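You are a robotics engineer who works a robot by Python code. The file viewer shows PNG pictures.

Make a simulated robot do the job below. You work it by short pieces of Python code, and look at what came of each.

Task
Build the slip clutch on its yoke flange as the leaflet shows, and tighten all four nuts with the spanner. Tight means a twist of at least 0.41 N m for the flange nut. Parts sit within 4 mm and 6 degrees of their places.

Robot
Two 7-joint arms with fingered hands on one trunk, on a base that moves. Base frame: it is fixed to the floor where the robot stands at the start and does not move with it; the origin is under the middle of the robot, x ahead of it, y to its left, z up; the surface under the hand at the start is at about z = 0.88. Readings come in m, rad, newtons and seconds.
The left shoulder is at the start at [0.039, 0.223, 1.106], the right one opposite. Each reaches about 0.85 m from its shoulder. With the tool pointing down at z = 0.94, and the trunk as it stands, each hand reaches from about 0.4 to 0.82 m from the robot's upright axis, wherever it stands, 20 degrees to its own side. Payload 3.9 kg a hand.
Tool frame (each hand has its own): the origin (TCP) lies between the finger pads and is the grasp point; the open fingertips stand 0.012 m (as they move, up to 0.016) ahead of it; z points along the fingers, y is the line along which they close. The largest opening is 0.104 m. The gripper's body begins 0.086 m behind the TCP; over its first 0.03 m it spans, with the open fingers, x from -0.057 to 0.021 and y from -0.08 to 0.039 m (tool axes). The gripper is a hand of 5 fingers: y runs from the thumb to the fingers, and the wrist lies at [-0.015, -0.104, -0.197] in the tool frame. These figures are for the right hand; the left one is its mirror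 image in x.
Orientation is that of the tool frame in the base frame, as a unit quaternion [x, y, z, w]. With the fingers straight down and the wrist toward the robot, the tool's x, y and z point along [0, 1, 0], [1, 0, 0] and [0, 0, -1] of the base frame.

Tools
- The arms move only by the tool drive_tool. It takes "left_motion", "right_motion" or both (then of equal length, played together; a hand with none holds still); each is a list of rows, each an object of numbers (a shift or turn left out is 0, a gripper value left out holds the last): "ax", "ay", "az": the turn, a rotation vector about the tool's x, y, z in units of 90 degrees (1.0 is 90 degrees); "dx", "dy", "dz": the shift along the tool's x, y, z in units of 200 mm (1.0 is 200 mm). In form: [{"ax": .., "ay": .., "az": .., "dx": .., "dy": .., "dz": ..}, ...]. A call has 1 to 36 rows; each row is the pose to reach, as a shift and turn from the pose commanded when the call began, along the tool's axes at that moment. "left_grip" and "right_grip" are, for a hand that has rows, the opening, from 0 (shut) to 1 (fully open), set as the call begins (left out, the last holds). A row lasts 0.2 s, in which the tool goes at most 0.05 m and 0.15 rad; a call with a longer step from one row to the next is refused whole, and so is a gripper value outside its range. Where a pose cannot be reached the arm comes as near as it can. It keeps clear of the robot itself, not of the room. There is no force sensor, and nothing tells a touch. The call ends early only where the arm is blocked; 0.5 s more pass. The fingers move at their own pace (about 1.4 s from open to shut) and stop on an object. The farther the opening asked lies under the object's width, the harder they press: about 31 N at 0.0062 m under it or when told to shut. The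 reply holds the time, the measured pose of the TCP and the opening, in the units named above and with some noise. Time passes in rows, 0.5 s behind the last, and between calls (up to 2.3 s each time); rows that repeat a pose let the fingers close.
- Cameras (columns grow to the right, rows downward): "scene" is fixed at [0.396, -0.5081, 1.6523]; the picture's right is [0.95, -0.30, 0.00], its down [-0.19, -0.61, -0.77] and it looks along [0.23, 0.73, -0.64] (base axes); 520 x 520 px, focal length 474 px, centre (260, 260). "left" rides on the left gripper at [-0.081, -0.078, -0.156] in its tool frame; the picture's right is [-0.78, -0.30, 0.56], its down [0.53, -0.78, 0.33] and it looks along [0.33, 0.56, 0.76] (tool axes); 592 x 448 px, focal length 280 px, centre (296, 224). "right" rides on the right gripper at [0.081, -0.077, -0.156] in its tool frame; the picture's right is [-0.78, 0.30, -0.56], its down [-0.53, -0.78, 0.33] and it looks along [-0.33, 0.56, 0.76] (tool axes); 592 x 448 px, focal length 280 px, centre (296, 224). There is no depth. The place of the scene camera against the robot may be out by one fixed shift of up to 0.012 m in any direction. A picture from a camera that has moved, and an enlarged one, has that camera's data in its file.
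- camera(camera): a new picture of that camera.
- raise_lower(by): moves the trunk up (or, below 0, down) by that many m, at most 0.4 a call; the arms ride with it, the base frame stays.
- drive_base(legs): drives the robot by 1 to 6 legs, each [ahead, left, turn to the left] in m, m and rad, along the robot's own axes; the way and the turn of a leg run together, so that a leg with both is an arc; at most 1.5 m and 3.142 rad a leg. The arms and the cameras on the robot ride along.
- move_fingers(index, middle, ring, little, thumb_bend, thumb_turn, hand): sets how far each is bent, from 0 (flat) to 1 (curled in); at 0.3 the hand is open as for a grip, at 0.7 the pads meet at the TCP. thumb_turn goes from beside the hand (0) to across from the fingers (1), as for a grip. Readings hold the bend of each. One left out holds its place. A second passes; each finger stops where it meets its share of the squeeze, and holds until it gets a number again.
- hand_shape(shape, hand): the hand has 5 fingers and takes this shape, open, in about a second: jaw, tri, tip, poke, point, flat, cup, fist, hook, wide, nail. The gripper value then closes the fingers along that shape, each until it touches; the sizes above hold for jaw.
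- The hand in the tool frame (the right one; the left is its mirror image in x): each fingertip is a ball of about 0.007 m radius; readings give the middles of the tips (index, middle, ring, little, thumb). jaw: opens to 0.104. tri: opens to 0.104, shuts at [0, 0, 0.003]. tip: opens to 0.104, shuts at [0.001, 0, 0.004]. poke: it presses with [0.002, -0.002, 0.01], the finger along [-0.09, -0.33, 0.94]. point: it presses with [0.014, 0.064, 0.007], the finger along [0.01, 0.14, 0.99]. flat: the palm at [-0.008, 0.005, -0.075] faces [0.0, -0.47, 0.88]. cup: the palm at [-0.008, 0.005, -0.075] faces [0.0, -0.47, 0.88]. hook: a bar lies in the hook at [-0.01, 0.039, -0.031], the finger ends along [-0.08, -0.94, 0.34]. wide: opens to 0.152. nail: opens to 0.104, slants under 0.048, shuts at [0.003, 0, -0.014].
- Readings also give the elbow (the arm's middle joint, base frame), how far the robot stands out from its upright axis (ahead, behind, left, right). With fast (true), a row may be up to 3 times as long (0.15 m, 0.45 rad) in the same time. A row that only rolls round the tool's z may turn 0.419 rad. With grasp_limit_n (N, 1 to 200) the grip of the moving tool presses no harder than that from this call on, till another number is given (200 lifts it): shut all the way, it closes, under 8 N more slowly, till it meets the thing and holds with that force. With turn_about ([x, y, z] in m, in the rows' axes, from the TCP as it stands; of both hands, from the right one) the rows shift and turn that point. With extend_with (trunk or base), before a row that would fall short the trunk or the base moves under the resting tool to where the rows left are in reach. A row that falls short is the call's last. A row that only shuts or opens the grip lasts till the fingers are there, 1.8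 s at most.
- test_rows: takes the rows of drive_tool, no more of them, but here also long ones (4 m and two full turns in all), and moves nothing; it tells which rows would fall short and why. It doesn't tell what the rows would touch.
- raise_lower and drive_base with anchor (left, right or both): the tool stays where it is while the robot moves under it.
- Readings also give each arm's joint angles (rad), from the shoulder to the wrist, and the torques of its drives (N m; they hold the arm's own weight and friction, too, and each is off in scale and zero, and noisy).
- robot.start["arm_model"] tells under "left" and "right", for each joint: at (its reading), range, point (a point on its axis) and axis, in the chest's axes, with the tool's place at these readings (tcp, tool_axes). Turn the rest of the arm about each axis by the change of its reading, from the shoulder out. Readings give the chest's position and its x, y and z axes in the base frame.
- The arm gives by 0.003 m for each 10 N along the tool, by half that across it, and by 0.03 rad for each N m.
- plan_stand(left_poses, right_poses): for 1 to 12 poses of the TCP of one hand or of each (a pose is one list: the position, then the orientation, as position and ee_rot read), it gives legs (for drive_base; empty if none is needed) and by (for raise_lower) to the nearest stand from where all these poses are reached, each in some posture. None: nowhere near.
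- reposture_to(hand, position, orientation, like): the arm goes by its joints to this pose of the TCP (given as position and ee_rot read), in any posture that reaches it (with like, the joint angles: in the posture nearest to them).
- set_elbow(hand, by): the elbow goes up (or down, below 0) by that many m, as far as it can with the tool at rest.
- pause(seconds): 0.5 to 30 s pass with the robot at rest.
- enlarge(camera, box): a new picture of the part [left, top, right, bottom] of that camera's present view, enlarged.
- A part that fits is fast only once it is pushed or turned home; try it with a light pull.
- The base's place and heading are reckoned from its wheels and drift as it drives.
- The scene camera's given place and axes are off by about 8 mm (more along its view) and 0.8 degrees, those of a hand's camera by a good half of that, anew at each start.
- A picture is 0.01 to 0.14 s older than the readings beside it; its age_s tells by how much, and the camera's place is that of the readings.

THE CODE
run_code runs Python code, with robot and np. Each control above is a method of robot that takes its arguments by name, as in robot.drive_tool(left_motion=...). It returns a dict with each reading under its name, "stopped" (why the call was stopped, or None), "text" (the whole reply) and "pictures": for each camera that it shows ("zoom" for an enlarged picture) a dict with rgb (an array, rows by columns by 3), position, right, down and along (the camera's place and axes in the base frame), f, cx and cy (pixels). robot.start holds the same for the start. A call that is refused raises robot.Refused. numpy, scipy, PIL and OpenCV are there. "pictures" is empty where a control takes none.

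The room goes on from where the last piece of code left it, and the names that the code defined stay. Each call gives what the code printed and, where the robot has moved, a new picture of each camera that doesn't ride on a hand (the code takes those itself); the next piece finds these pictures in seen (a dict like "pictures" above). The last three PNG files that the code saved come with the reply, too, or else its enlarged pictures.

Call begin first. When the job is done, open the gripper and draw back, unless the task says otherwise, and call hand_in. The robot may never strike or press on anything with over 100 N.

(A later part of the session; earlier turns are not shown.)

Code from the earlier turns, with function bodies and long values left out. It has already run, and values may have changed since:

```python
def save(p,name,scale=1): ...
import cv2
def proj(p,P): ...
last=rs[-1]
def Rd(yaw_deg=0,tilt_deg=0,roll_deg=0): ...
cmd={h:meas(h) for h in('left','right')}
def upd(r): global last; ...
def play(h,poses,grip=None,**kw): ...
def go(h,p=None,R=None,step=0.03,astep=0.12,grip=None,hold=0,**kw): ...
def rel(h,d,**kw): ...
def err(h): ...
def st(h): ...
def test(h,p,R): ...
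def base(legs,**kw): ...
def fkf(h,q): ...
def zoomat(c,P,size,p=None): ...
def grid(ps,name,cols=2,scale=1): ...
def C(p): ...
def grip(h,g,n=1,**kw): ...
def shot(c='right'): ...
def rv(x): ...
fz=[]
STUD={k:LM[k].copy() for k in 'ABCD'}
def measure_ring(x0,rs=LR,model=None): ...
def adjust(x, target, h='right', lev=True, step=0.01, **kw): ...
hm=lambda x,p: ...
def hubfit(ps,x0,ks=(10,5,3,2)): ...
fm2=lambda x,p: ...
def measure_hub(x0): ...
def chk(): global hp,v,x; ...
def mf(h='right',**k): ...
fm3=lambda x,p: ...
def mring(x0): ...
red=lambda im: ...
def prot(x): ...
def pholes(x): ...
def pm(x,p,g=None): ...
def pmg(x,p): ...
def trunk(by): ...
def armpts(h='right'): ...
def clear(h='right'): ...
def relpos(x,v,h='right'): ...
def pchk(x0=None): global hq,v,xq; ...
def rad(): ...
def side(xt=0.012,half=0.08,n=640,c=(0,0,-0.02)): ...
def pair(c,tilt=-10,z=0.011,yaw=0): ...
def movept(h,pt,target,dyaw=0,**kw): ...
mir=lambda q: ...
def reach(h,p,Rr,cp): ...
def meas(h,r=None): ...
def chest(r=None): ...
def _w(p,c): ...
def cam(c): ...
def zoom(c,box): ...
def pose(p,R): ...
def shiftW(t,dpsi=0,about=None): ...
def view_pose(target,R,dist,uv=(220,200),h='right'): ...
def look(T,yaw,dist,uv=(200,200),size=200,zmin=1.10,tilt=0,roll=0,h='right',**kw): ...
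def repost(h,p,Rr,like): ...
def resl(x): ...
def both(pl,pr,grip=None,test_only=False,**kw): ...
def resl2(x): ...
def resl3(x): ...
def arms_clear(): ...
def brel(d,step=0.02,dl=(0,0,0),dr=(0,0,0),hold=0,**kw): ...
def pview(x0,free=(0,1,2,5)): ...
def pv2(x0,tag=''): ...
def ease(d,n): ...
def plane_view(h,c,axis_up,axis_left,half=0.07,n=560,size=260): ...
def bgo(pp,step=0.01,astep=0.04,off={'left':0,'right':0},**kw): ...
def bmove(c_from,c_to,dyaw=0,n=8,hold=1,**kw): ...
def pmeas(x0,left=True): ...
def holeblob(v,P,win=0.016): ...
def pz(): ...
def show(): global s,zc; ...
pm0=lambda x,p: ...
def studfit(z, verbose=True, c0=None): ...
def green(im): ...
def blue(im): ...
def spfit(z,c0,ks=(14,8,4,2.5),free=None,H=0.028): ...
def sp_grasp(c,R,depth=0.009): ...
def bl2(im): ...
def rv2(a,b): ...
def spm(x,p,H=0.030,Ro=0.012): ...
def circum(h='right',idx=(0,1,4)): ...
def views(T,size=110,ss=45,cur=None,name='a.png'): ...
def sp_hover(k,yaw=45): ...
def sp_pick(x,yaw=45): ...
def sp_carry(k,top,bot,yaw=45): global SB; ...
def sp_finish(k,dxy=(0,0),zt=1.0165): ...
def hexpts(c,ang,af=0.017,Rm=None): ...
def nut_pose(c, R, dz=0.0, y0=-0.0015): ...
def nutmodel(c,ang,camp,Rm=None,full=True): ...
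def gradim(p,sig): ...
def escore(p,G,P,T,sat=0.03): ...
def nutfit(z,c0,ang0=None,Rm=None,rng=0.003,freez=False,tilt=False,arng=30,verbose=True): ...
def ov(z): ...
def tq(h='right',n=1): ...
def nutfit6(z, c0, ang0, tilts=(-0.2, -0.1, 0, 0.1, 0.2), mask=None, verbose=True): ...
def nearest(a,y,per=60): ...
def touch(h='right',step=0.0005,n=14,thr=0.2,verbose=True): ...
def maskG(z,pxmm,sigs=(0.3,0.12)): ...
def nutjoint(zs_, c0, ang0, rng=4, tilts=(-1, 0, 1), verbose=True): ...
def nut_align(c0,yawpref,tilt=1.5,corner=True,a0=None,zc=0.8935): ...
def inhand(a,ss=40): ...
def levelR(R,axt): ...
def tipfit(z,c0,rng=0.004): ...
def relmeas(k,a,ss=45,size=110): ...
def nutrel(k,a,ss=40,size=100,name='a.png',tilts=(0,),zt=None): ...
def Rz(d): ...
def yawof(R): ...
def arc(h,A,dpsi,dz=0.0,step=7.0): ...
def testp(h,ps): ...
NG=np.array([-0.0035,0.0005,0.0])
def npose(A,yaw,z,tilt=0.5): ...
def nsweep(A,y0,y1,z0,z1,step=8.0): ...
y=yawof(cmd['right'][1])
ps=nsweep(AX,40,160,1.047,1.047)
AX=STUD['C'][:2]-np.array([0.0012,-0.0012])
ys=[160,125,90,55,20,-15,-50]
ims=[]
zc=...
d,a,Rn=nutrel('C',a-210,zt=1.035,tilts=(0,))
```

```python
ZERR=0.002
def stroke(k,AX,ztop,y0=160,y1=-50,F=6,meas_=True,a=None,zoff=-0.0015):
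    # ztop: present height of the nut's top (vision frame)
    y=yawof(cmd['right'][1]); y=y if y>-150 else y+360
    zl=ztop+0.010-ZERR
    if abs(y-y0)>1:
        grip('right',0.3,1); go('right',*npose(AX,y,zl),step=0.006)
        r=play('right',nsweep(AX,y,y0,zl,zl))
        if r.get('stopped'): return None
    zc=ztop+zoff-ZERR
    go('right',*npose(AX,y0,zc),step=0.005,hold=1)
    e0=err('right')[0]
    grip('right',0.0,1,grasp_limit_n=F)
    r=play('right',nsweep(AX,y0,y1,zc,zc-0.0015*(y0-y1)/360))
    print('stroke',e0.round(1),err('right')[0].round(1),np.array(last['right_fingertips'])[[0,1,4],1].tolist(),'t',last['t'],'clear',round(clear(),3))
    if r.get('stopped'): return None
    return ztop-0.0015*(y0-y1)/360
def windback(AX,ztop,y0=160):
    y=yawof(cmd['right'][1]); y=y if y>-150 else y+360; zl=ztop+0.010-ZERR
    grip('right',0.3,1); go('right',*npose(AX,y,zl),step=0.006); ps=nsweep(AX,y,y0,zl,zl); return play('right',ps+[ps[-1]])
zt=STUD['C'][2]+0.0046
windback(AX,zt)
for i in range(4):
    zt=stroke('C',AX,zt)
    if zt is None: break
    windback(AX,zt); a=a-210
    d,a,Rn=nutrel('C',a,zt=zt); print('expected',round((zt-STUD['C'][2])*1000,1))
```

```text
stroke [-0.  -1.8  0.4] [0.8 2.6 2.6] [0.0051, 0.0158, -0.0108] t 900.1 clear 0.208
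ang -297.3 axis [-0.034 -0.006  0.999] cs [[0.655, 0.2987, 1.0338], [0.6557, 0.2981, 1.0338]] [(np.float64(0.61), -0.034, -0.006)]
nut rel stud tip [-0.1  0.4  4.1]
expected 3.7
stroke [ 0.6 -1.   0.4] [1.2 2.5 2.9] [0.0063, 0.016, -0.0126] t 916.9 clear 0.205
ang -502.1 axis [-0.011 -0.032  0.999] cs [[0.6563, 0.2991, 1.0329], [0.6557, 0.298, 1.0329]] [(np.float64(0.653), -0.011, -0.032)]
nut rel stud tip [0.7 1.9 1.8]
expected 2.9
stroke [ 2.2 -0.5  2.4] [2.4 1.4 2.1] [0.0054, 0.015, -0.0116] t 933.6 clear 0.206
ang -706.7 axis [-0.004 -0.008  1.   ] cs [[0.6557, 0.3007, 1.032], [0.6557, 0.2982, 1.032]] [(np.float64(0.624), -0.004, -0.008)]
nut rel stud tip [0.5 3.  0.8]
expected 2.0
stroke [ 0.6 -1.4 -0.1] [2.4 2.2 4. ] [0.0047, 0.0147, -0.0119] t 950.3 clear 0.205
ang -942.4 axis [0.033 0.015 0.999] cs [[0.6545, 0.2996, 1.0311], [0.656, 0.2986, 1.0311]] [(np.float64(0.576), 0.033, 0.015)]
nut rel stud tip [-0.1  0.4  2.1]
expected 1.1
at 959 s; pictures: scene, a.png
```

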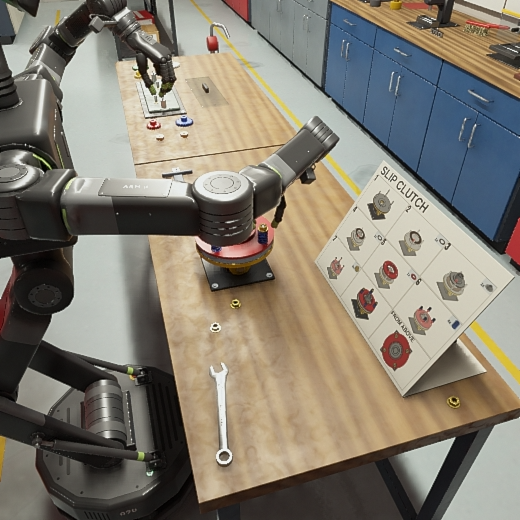

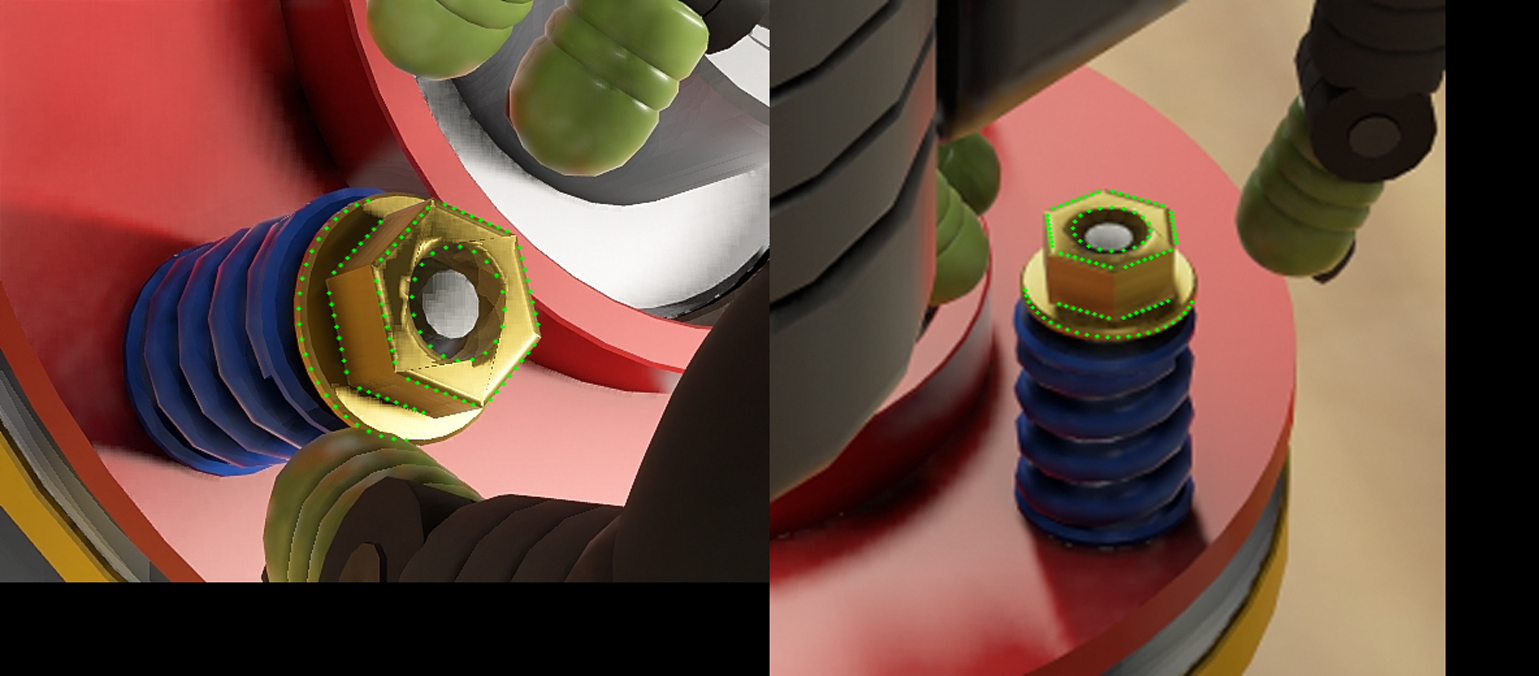

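```python
SXY={'C':np.array([0.6554,0.2974])}
def nutz(k,zt,ss=40,verbose=True):
    c0=np.r_[SXY[k],zt]; zs=zoomat('scene',c0-[0,0,0.008],ss)
    c,a,_=nutfit(zs,c0,None,rng=0.0024,verbose=False); cp=C(zs)['position']; dv=c-cp
    t=((SXY[k]-cp[:2])@dv[:2])/(dv[:2]@dv[:2]); P=cp+t*dv
    if verbose: print('  nut top rel tip',round((P[2]-STUD[k][2])*1000,2),'ang',round(a%60,1),'lateral',round(np.linalg.norm(P[:2]-SXY[k])*1000,1))
    return P[2],a%60,zs
zt,a,zs=nutz('C',zt); ims=[ov(zs)]
for i in range(5):
    z_=stroke('C',AX,zt,F=8)
    if z_ is None: break
    windback(AX,z_); zt,a,zs=nutz('C',z_); ims.append(ov(zs))
grid(ims,'a.png',3,0.95)
```

```text
nut top rel tip 1.73 ang 17.6 lateral 0.0
stroke [ 1.  -1.7  1.6] [2.1 3.8 3.8] [0.0006, 0.015, -0.0078] t 967.4 clear 0.205
  nut top rel tip 0.81 ang 52.1 lateral 0.0
stroke [ 2.3 -1.1  0.9] [1.3 1.4 2.3] [0.0043, 0.0148, -0.0104] t 984.8 clear 0.203
  nut top rel tip -0.02 ang 18.4 lateral 0.0
stroke [ 1.4 -2.2  1.1] [1.5 4.4 3. ] [0.0033, 0.0164, -0.0101] t 1001.5 clear 0.203
  nut top rel tip -0.64 ang 16.1 lateral 0.0
stroke [ 1.1 -0.8  0.9] [1.8 1.8 5.3] [0.0032, 0.0119, -0.0111] t 1018.2 clear 0.205
  nut top rel tip -0.77 ang 57.8 lateral 0.2
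stroke [ 0.6 -2.2  2.2] [ 8.3 11.2  2.9] [0.0001, 0.0128, 0.0026] t 1035.5 clear 0.2
  nut top rel tip -0.88 ang 19.2 lateral 0.0
at 1044 s; pictures: scene, a.png
```

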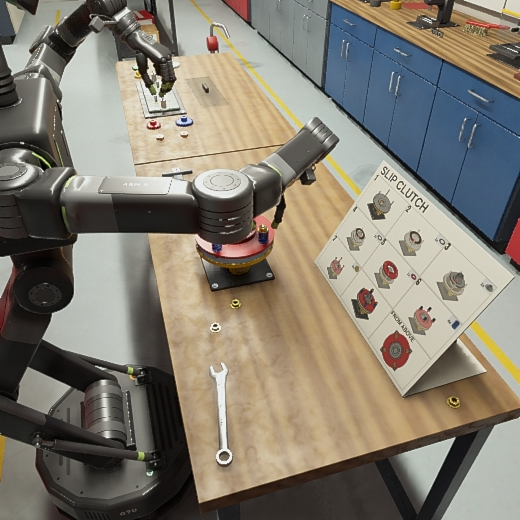

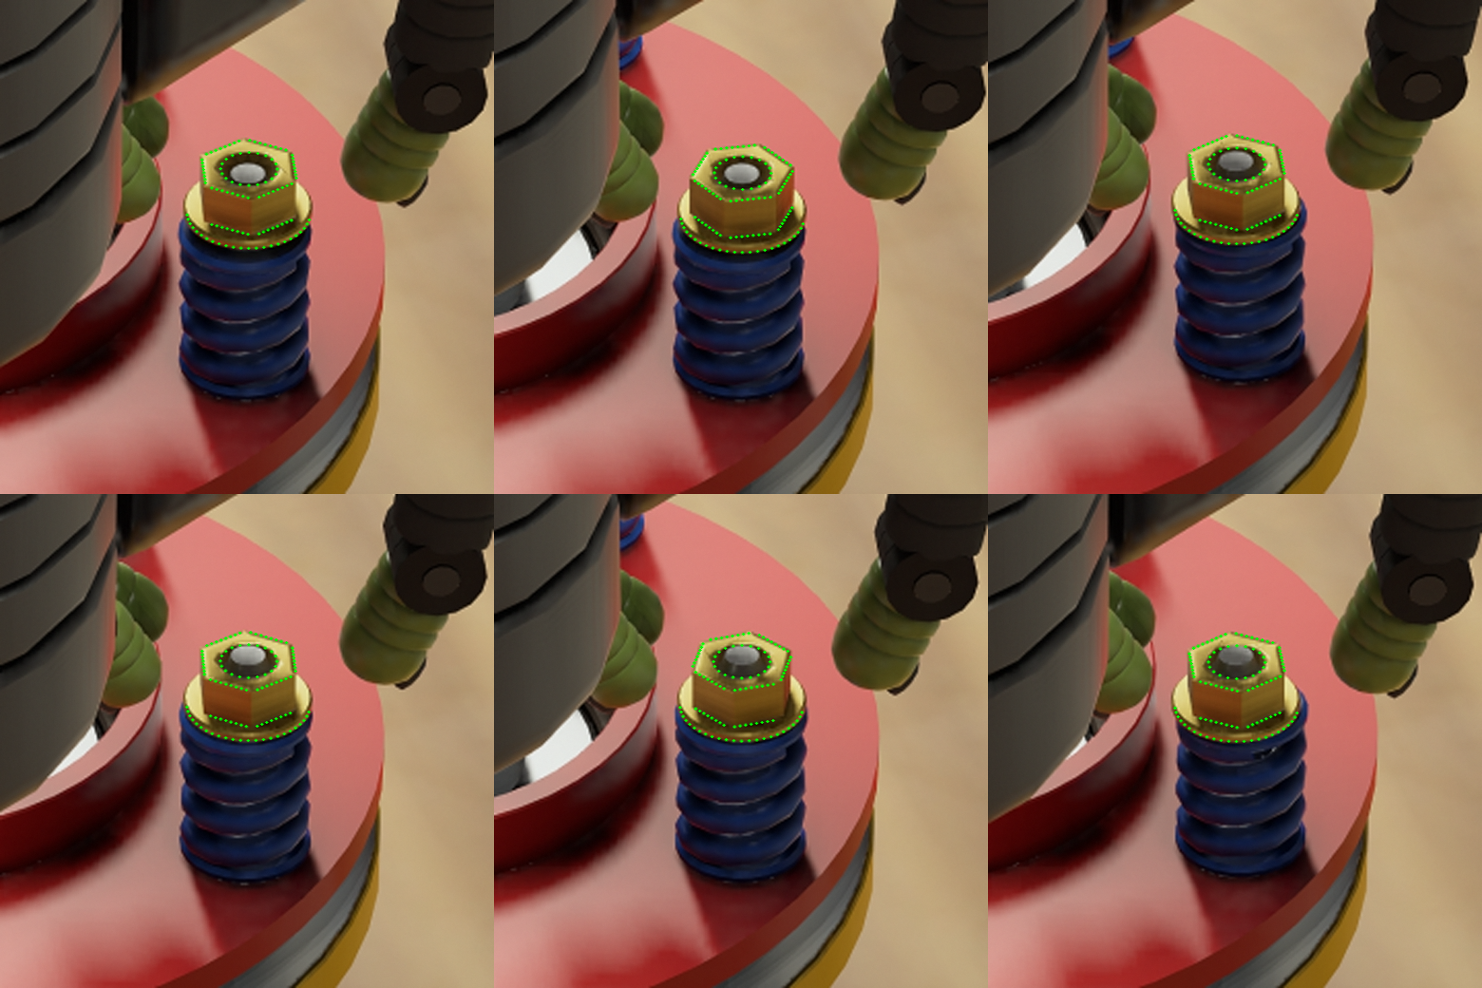

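```python
st('right'); print(last['right_fingertips'],tq())
ps=nsweep(AX,160,80,1.04,1.08); play('right',ps)
go('right',[0.66,0.12,1.08],Rd(80)); 
print(test('right',[0.66,0.12,0.93],Rd(80))[:100])
go('right',[0.66,0.12,0.93],Rd(80),hold=2); st('right')
r=shot('right'); print(proj(r,STUD['C']))
z=zoomat('right',STUD['C']-[0,0,0.015],100); grid([r,z],'a.png',2,1.3)
```

```text
right p [0.6553 0.2945 1.0374] err mm [ 1.8 -1.   1. ] deg [ 0.24  0.38 -0.36] w 0.0306 q [ 1.56  0.39 -1.58  1.12  2.14 -1.84 -1.98] t 1044.1
[[0.0089, 0.0226, 0.0034], [-0.0082, 0.0231, 0.0032], [-0.0252, -0.0076, -0.056], [-0.0372, -0.0086, -0.0621], [0.0002, -0.0232, 0.0028]] [18.46  1.52  6.03 -0.7   0.93 -0.29  0.21]
every row is in reach
right fingertips at the last pose, as now bent (base frame): [[0.655, 0.142, 0
right p [0.6601 0.1192 0.9309] err mm [ 0.1 -0.8  0.9] deg [-0.09  0.24 -0.21] w 0.0306 q [ 1.24  1.05 -1.45  1.46  2.03 -1.07 -1.2 ] t 1050.4
[[405.9845   8.1497]]
at 1050 s; pictures: scene, a.png
```

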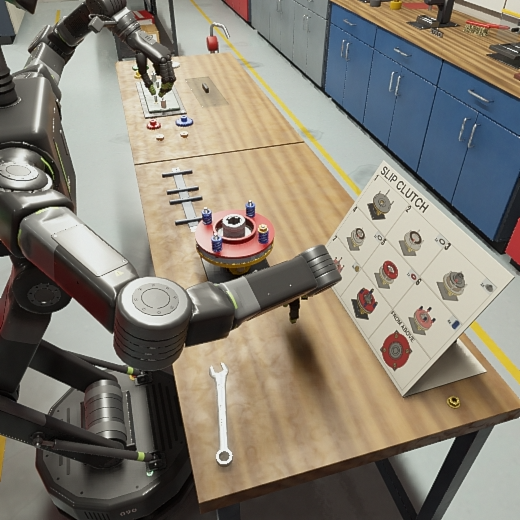

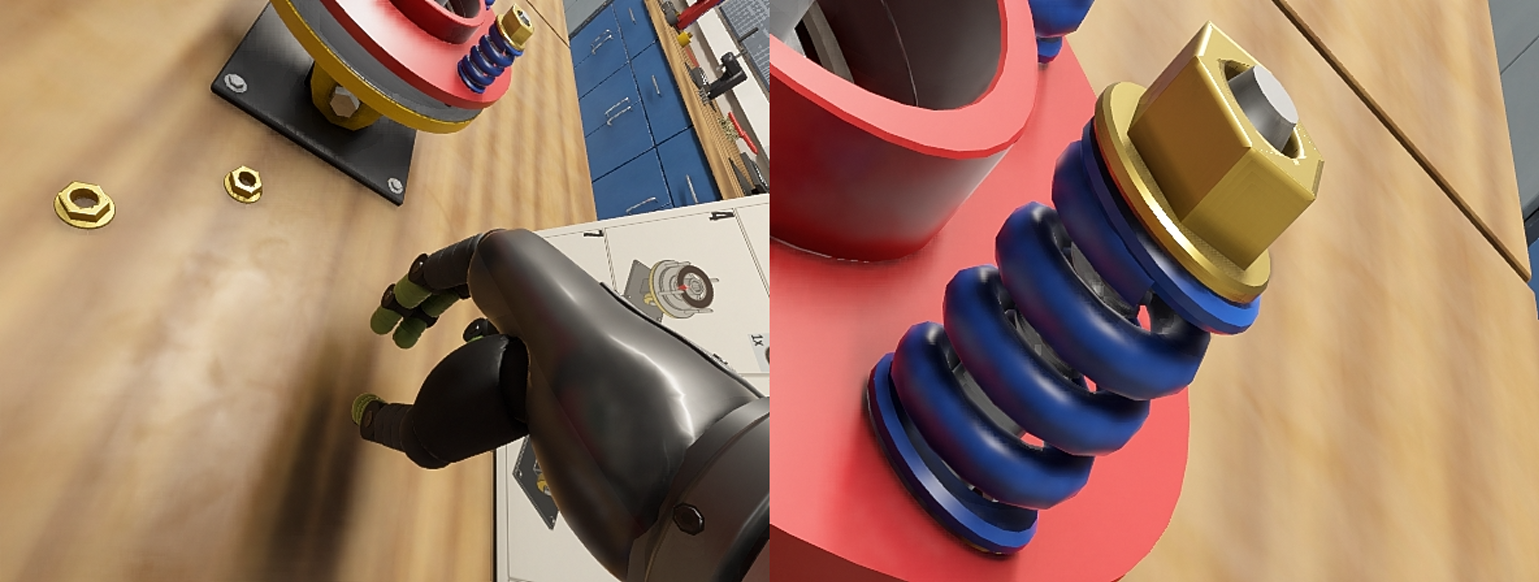

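```python
def sideview(z,c,half=0.03,n=700):
    p=C(z); d=np.array(c)-p['position']; d/=np.linalg.norm(d); r_=np.cross(d,[0,0,1.]); r_/=np.linalg.norm(r_); u=np.cross(r_,d)
    g=(np.arange(n)+0.5)/n*2*half-half; X,Y=np.meshgrid(g,-g)
    P=np.array(c)+X.ravel()[:,None]*r_+Y.ravel()[:,None]*u; uv=proj(p,P)-0.5
    print('elev',np.degrees(np.arcsin(-d[2])).round(1),'px/mm',round(n/half/2000,1))
    return cv2.remap(np.array(p['rgb']).astype(np.uint8),uv[:,0].reshape(n,n).astype(np.float32),uv[:,1].reshape(n,n).astype(np.float32),cv2.INTER_CUBIC)
go('right',[0.67,0.09,0.915],Rd(85),hold=2)
z2=zoomat('right',STUD['C']-[0,0,0.015],70)
grid([sideview(z,STUD['C']-[0,0,0.02]),sideview(z2,STUD['C']-[0,0,0.02])],'a.png',2)
```

```text
elev 17.2 px/mm 11.7
elev 12.7 px/mm 11.7
at 1051 s; pictures: scene, a.png
```

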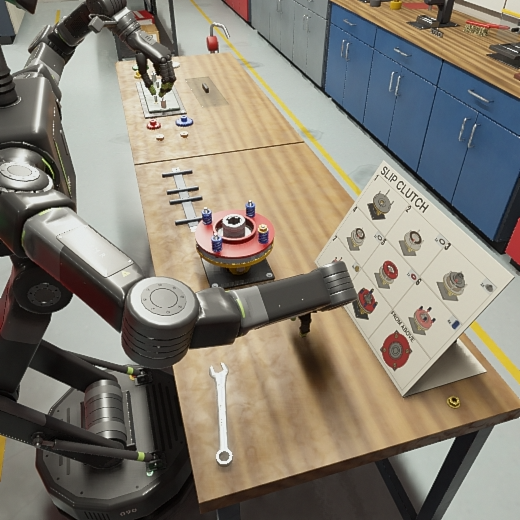

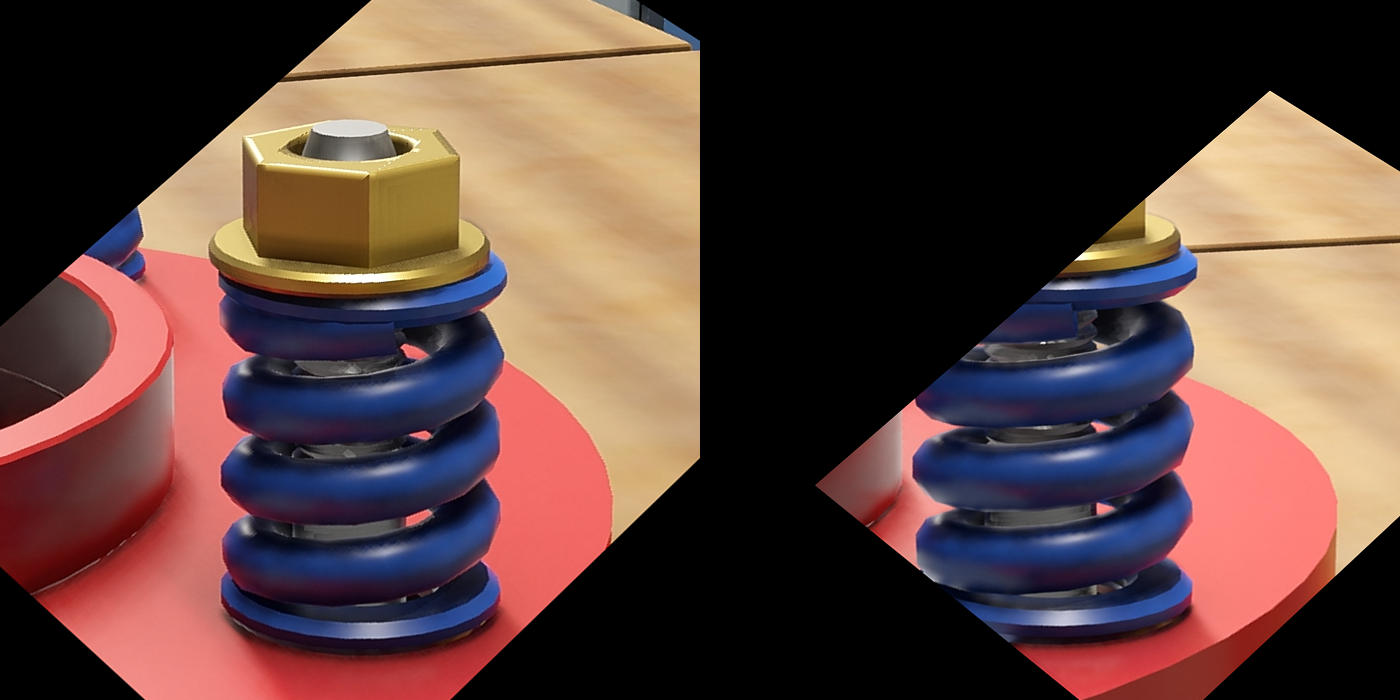

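```python
go('right',[0.67,0.09,1.0],Rd(60))
base([[-0.11,0,0]]); st('right')
n2=np.array([0.5625,0.2172,0.892])
go('right',[0.5625,0.17,0.98],Rd(45,1.5),grip=0.3); go('right',[0.5625,0.2172,0.915],Rd(45,1.5),hold=3); st('right')
z0=zoomat('right',n2,100); c,a,_=nutfit(z0,n2,None,rng=0.005); zs=zoomat('scene',n2,60)
grid([ov(z0),zs],'a.png',2,1.2)
```

```text
base [ 0.0866  0.4161 -0.003 ]
right p [0.5591 0.0868 1.0015] err mm [0. 0. 0.] deg [0. 0. 0.] w 0.0306 q [ 1.4   1.19 -1.47  1.59  1.95 -1.01 -0.79] t 1054.2
right p [0.5627 0.2161 0.9113] err mm [ 0.2 -1.1 -3.7] deg [ 0.07 -0.16 -0.03] w 0.0306 q [ 1.3   0.97 -1.62  1.78  1.31 -0.71  0.07] t 1057.2
nut [0.5653 0.2165 0.892 ] ang 4.3 score 0.78 axis [0. 0. 1.]
at 1057 s; pictures: scene, a.png
```

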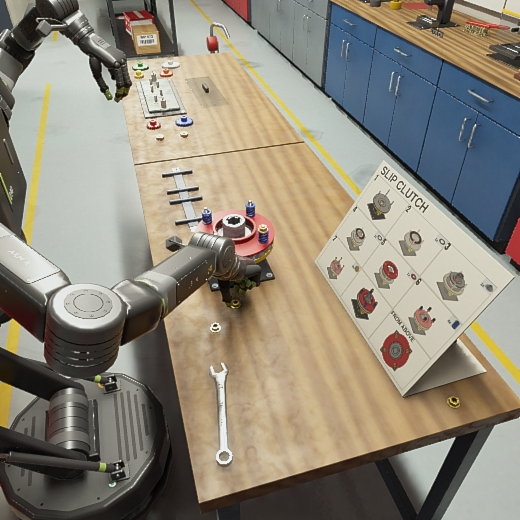

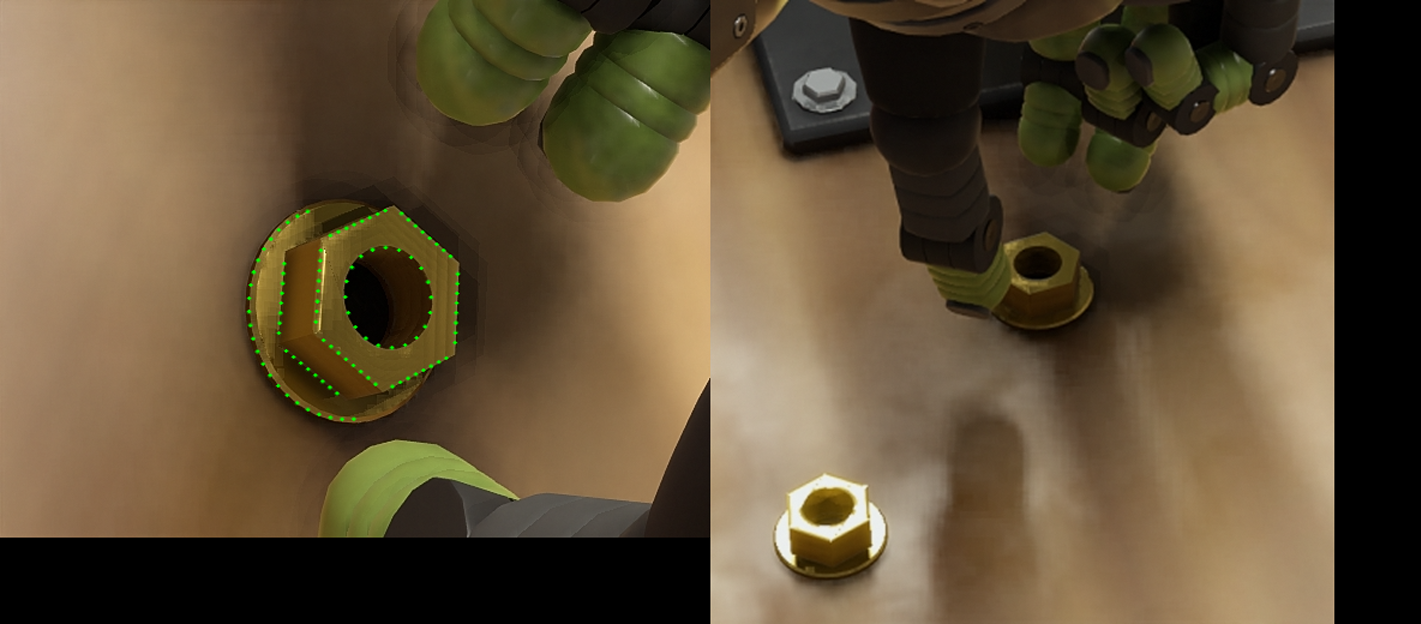

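```python
cmd['right']=(cmd['right'][0]+[0,-0.0005,-0.002],cmd['right'][1])
rel('right',[0,-0.035,0.003])
go('right',None,Rd(4.3,1.5),hold=1); r1=shot('right')
go('right',[0.5655,0.2165+0.003,0.912],Rd(4.3,1.5),step=0.008,hold=3); st('right'); print(tq())
r=shot('right'); zs=zoomat('scene',[0.53,0.25,0.98],160)
grid([r,zs],'a.png',2,1.3)
```

```text
right p [0.5657 0.2198 0.9132] err mm [0.2 0.3 1.2] deg [ 0.05  0.12 -0.  ] w 0.0306 q [ 1.24  0.9  -1.57  1.94  0.71 -1.1   1.17] t 1061.4
[13.33  2.73  7.4   0.67 -0.28  0.22  0.19]
at 1061 s; pictures: scene, a.png
```

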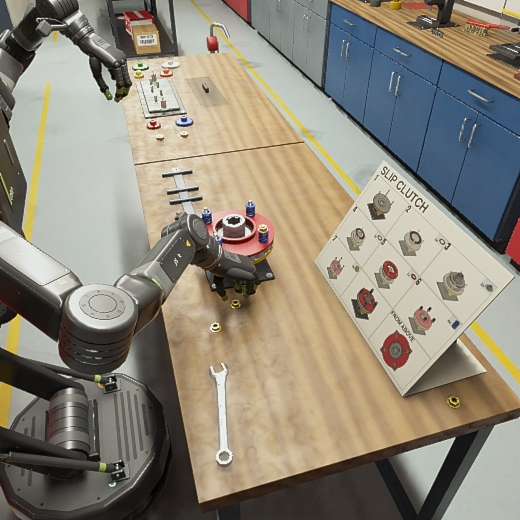

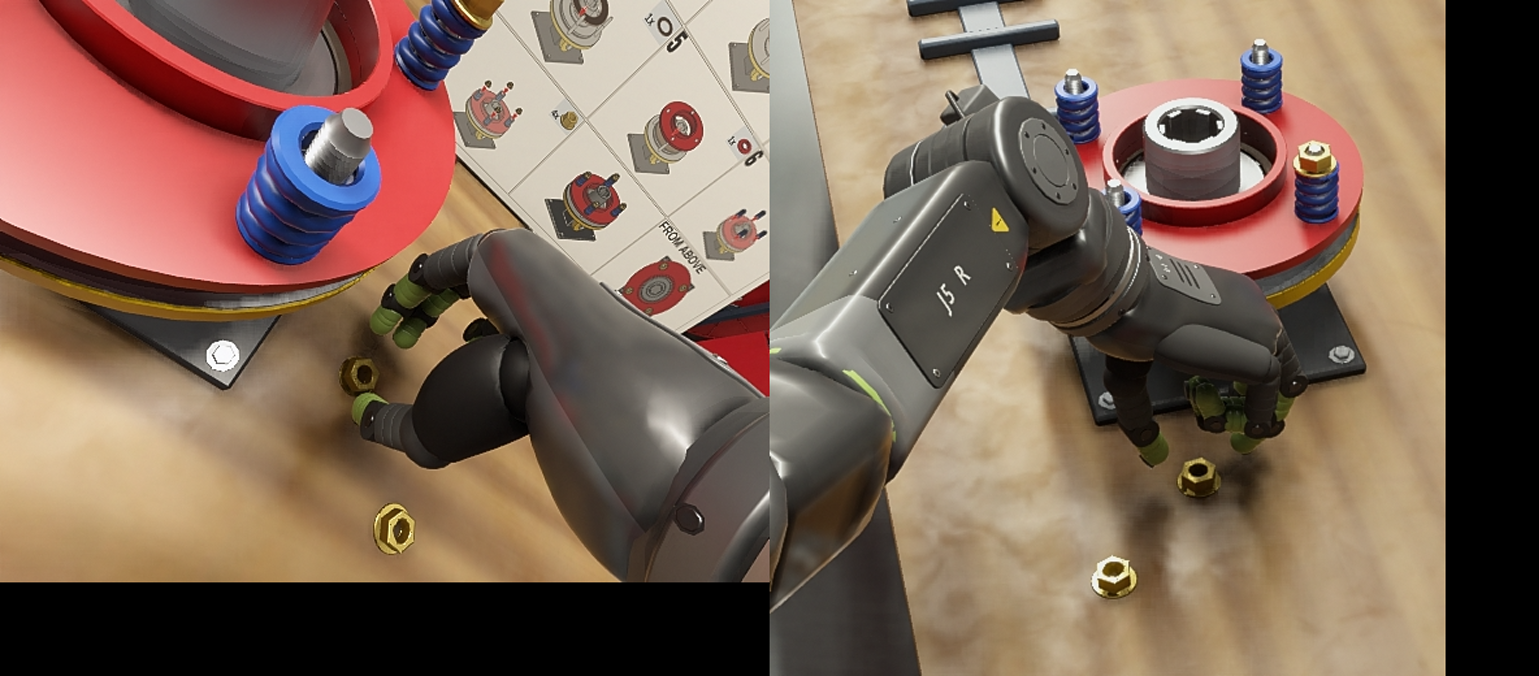

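```python
NT=np.array([-0.003,-0.0005])
c,a,it,z0=nut_align(np.array([0.5653,0.2165,0.8915]),4,zc=0.8945)
save(ov(z0),'b.png') if False else grid([ov(z0)],'b.png',1)
def touch2(h='right',step=0.0005,n=14,verbose=True,thr=1.0):
    # vertical force from joints 1,3,6 by the change in torque
    b=[tq(h)]
    for i in range(n):
        rel(h,[0,0,-step],hold=1); t=tq(h); F=fz(h,t-np.mean(b[:3],0))
        if verbose: print(cmd[h][0][2].round(4),meas(h)[0][2].round(4),t,round(F,1))
        if F>thr: return True
        b.append(t)
    return False
```

```text
nut [0.5628 0.219  0.8915] ang 4.0 score 0.74 axis [0. 0. 1.]
in tool [-0.6 -2.3 21.8]
nut [0.5633 0.2189 0.8915] ang 5.3 score 0.73 axis [0. 0. 1.]
yaw 4.01619496194607 in tool [-3.3 -1.5  4.3]
at 1063 s; pictures: scene, b.png
```

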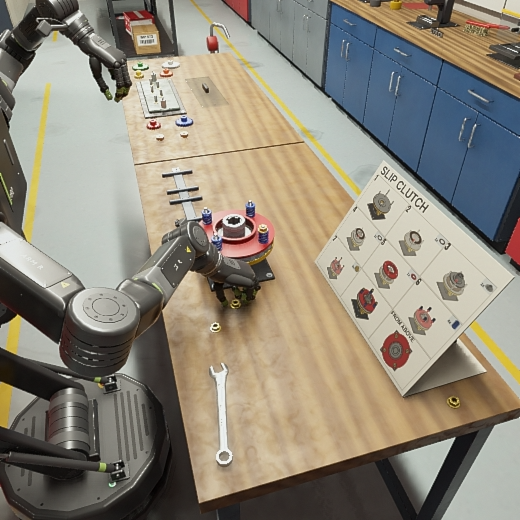

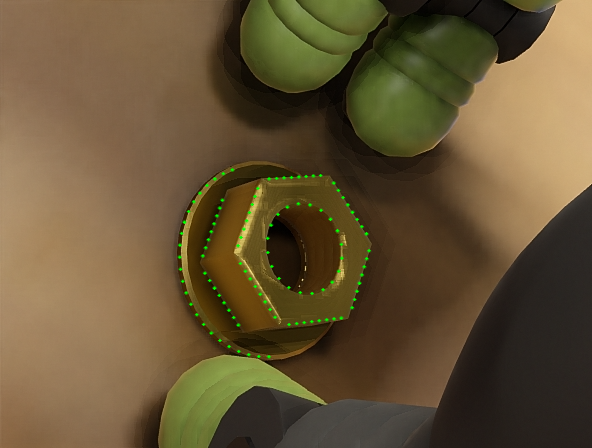

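```python
SIG=np.array([0.4,0.45,0.22,0.22,0.05,0.05,0.03])
def jac(h='right'):
    cp,cR=chest(); p,R,J=fkf(h,last[h+'_joint angles']); return np.vstack([cR@J[:3],cR@J[3:]])
def fz(h,dt):
    j=jac(h)[2]/SIG; return -(j@(dt/SIG))/(j@j)
def f3(h,dt):
    J=jac(h)[:3].T/SIG[:,None]; return -np.linalg.lstsq(J,dt/SIG,rcond=None)[0]
print('sigma Fz',1/np.linalg.norm(jac()[2]/SIG))
touch2(n=12,thr=1.4)
grip('right',0.0,1,grasp_limit_n=5); grip('right',0.0,3); st('right'); print(last['right_fingertips'],tq())
rel('right',[0,0,0.012],step=0.004,hold=2)
cs,a,Rn,z1,zs1=inhand(a+8)
upd(robot.pause(seconds=4))
cs,a,Rn,z2,zs2=inhand(a)
grid([ov(z1),ov(zs1),ov(z2),ov(zs2)],'a.png',2,1.2)
```

```text
sigma Fz 0.36144122012050395
0.894 0.8958 [12.57  2.79  7.21  0.57 -0.38  0.25  0.2 ] -0.2
0.8935 0.8956 [12.89  2.9   7.14  0.96 -0.3   0.22  0.16] 0.2
0.893 0.8944 [12.76  3.63  7.01  0.99 -0.32  0.2   0.17] 0.3
0.8925 0.8926 [12.41  3.6   7.13  0.73 -0.35  0.28  0.13] 0.1
0.892 0.8925 [12.94  3.49  7.09  0.79 -0.3   0.2   0.19] 0.2
0.8915 0.8934 [12.49  2.7   7.15  0.67 -0.35  0.24  0.21] 0.0
0.891 0.893 [11.91  3.81  6.58  0.77 -0.21  0.12  0.12] 1.8
right p [0.5649 0.2228 0.8919] err mm [1.8 1.1 0.9] deg [ 0.13  0.05 -0.05] w 0.0074 q [ 1.19  0.88 -1.58  1.91  0.65 -1.08  1.2 ] t 1070.0
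[[0.0078, 0.0051, 0.0036], [-0.0081, 0.0142, 0.0038], [-0.0249, -0.0063, -0.0623], [-0.0361, -0.0078, -0.0681], [-0.0004, -0.0136, 0.0033]] [12.05  3.36  6.5   0.86 -0.15  0.14  0.15]
ang 11.2 axis [ 0.054 -0.037  0.998] cs [[0.5622, 0.2166, 0.9011], [0.5644, 0.216, 0.9011]] [(np.float64(0.392), 0.054, -0.037), (np.float64(0.391), 0.026, -0.022), (np.float64(0.391), 0.062, -0.037)]
in tool [-5.6 -1.8  2. ] [[0.008, 0.0055, 0.0024], [-0.0086, 0.0137, 0.0036], [-0.0004, -0.0136, 0.0033]]
ang 10.0 axis [0.087 0.017 0.996] cs [[0.562, 0.2164, 0.901], [0.5647, 0.2165, 0.901]] [(np.float64(0.39), 0.087, 0.017), (np.float64(0.39), 0.086, 0.018), (np.float64(0.389), 0.087, 0.016)]
in tool [-5.8 -2.1  2. ] [[0.0082, 0.0058, 0.0036], [-0.0086, 0.0137, 0.0036], [-0.0004, -0.0136, 0.0033]]
at 1076 s; pictures: scene, a.png
```

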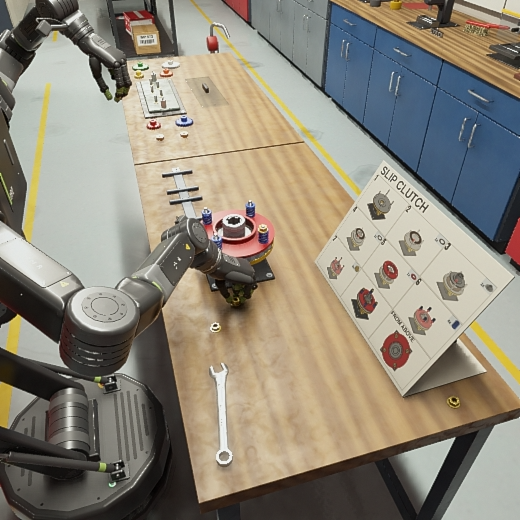

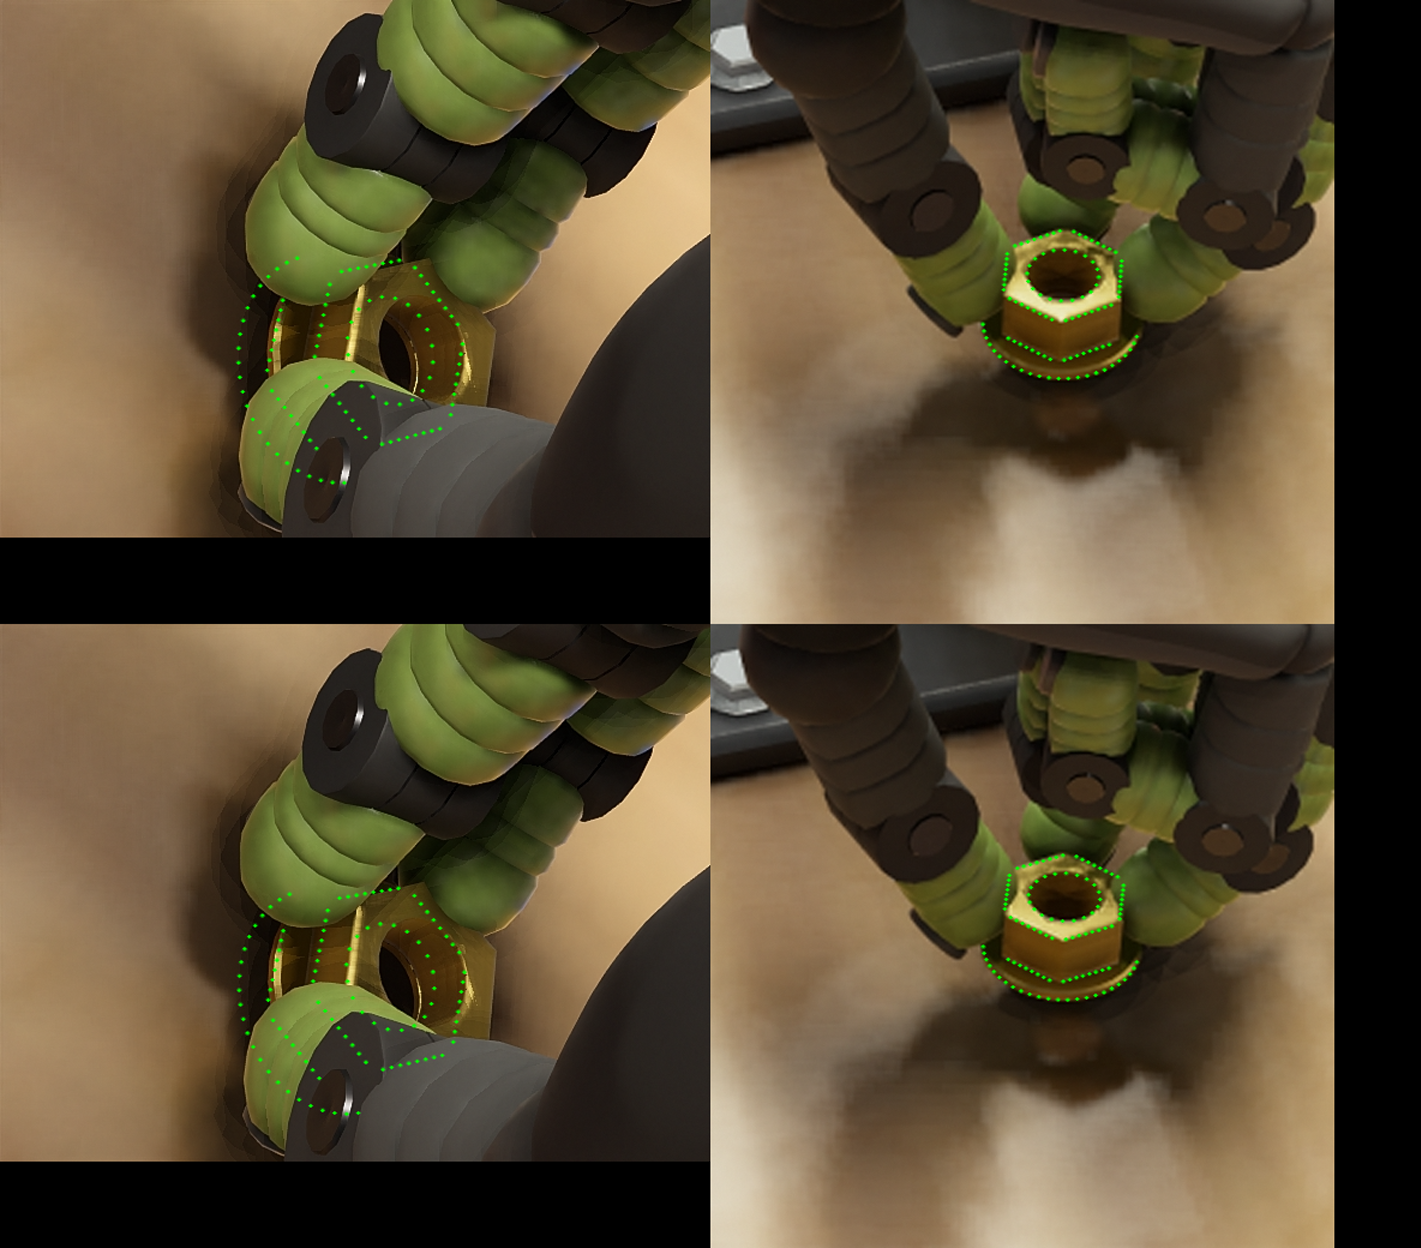

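```python
go('right',np.r_[cmd['right'][0][:2],0.8920],step=0.004,hold=1); print(tq())
grip('right',0.3,3); rel('right',[0,0,0.003],hold=2)
NT=np.array([0.0,-0.0005]); NG=np.array([-0.0003,0.0003,0])
c,a,it,z0=nut_align(np.array([0.5633,0.2145,0.8915]),4,zc=0.8935)
if np.abs(it[:2]-NT).max()>0.0012: rel('right',cmd['right'][1]@np.r_[(it[:2]-NT)*0.7,0]*[1,1,0],hold=1)
touch2(n=12,thr=1.3,verbose=False); print(cmd['right'][0])
grip('right',0.0,1,grasp_limit_n=5); grip('right',0.0,3); st('right'); print(last['right_fingertips'],tq())
rel('right',[0,0,0.012],step=0.004,hold=2)
def inhand(a,ss=40):
    p,Rr=meas('right'); z2=zoomat('right',p,100); zs2=zoomat('scene',p,ss); cc=circum()[0]
    cs,a,Rn=nutjoint([z2,zs2],p+Rr@[cc[0]-0.001,cc[1],0.001],a,rng=5); print('in tool',(Rr.T@(cs[0]-p)*1000).round(1),np.array(last['right_fingertips'])[[0,1,4]].tolist())
    return cs,a,Rn,z2,zs2
cs,a,Rn,z1,zs1=inhand(a)
upd(robot.pause(seconds=4))
cs,a,Rn,z2,zs2=inhand(a)
grid([ov(z1),ov(zs1),ov(z2),ov(zs2)],'a.png',2,1.2)
```

```text
[12.38  2.86  7.07  0.57 -0.33  0.17  0.24]
nut [0.5643 0.2144 0.8915] ang 16.4 score 0.73 axis [0. 0. 1.]
in tool [-8.2  0.3  3.9]
nut [0.566  0.2153 0.8915] ang 16.4 score 0.68 axis [0. 0. 1.]
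yaw 16.398454469218137 in tool [1.9 3.1 3.7]
[0.5664 0.2157 0.891 ]
right p [0.5676 0.2163 0.8936] err mm [1.2 0.6 2.6] deg [-0.13  0.12 -0.14] w 0.0085 q [ 1.23  0.92 -1.61  1.87  0.77 -0.9   0.93] t 1086.2
[[0.0085, 0.0102, 0.0042], [-0.0098, 0.0134, 0.005], [-0.0247, -0.0063, -0.0627], [-0.0356, -0.0066, -0.0695], [0.0, -0.0154, 0.0027]] [12.33  3.48  6.32  0.44 -0.03  0.15  0.14]
ang 17.7 axis [ 0.042 -0.02   0.999] cs [[0.5677, 0.2164, 0.9027], [0.5671, 0.2149, 0.9027]] [(np.float64(0.495), 0.042, -0.02), (np.float64(0.495), 0.044, -0.02), (np.float64(0.494), 0.047, -0.018)]
in tool [0.6 0.4 1. ] [[0.0092, 0.0107, 0.0055], [-0.009, 0.0112, 0.004], [0.0, -0.0154, 0.0027]]
ang 17.8 axis [ 0.031 -0.023  0.999] cs [[0.5678, 0.2164, 0.9028], [0.5676, 0.2147, 0.9028]] [(np.float64(0.505), 0.031, -0.023), (np.float64(0.505), 0.032, -0.022), (np.float64(0.505), 0.032, -0.023)]
in tool [0.8 0.2 1. ] [[0.0092, 0.0107, 0.0055], [-0.009, 0.0112, 0.004], [0.0, -0.0154, 0.0027]]
at 1091 s; pictures: scene, a.png
```

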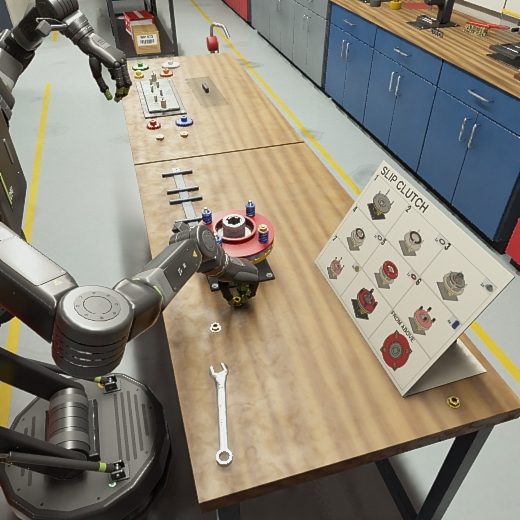

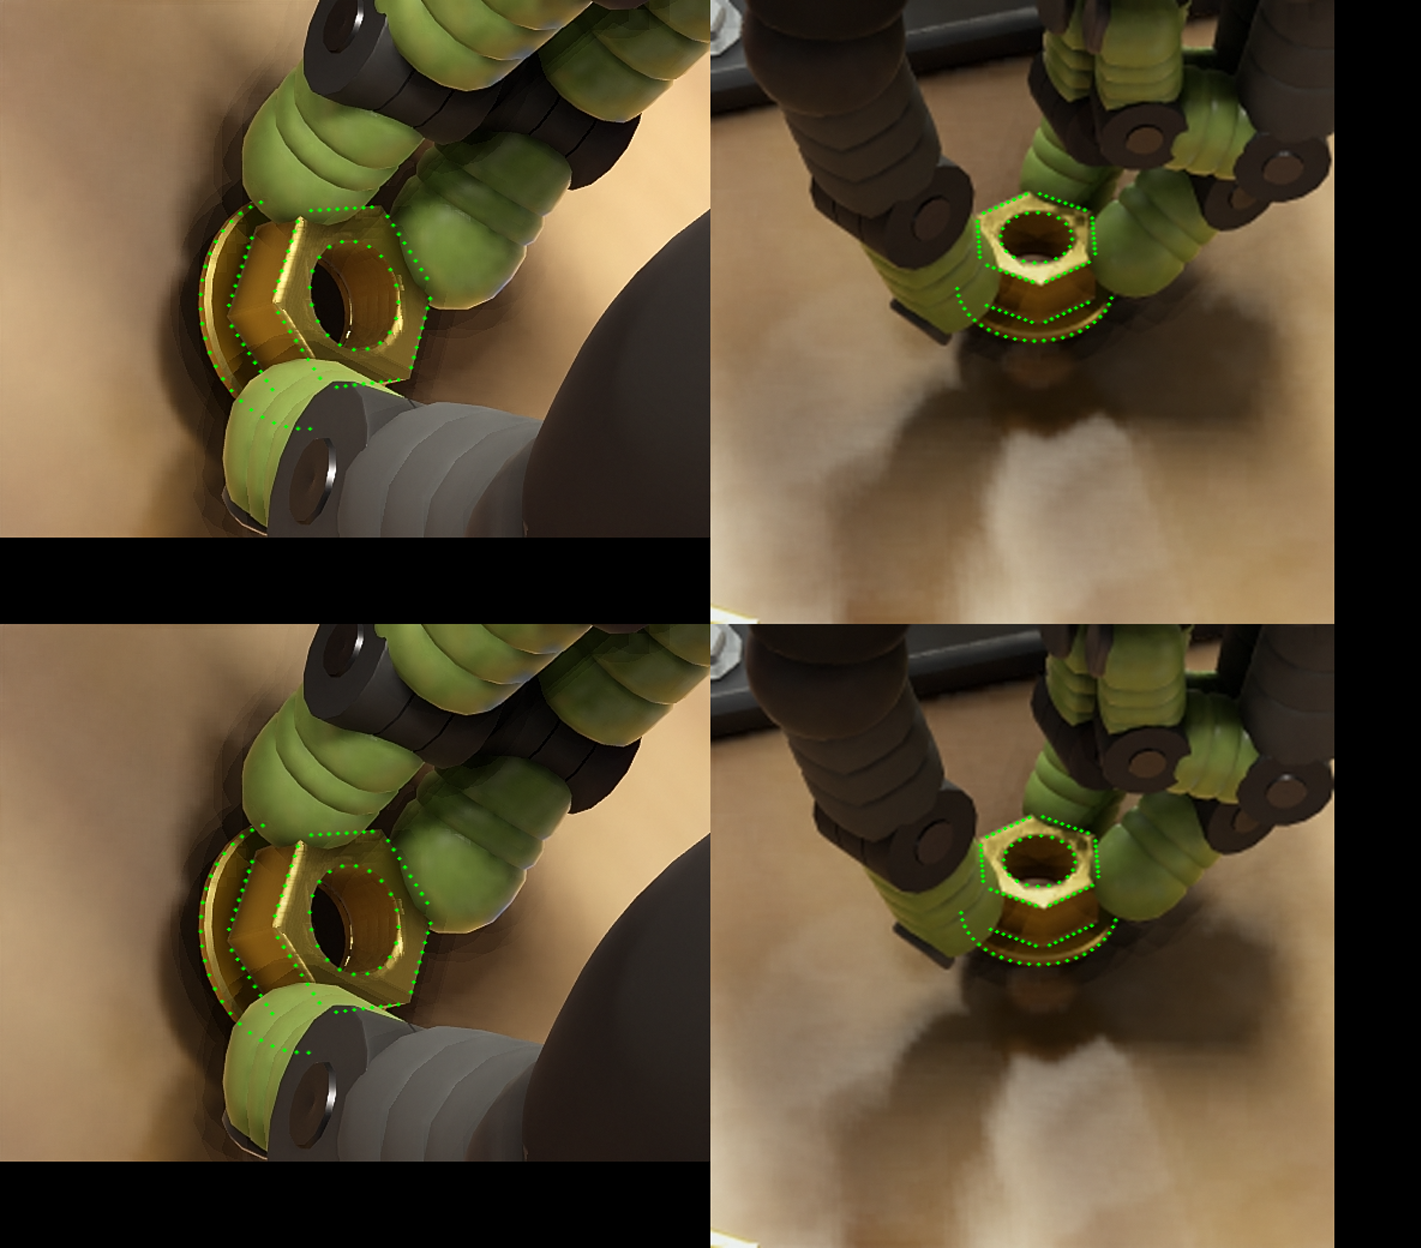

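```python
p,Rr=meas('right'); NTOOL=np.array([0.0015,0.0003,0.0007]); AXT=Rr.T@Rn[:,2]; a_rel=a-yawof(Rr)
def nut_carry(k,yaw,via=(0,-0.035,0)):
    R=levelR(Rd(yaw,1.5),AXT)
    rel('right',via,step=0.015); go('right',np.r_[cmd['right'][0][:2],1.08],step=0.03)
    tp=STUD[k]+[0,0,0.031]-R@(NTOOL-[0.001,0,0])
    go('right',[tp[0],tp[1],1.08],R,step=0.03); go('right',tp,R,step=0.01,hold=2); st('right')
    return yaw+a_rel
a=nut_carry('D',60)
d,a,Rn=relmeas('D',a)
```

```text
right p [0.5463 0.2982 1.0628] err mm [ 0.7 -0.8  0.6] deg [-0.09  0.14 -0.14] w 0.0084 q [ 1.56  0.85 -1.48  1.88  1.57 -1.01 -0.02] t 1097.3
ang 60.6 axis [-0.006 -0.007  1.   ] cs [[0.5484, 0.2985, 1.0621], [0.5461, 0.2977, 1.0621]] [(np.float64(0.337), -0.006, -0.007)]
tips [(array([0.5475, 0.2997, 1.0305]), np.float64(0.5163675632481453)), (array([0.5452, 0.2992, 1.0305]), np.float64(0.7275681592783391))]
wrist rel [ 0.8 -1.2 31.6] scene rel [ 0.9 -1.5 31.6] tri rel [ 0.8 -1.2 31.5] S [0.546  0.2994 1.031 ]
at 1097 s; pictures: scene, a.png
```

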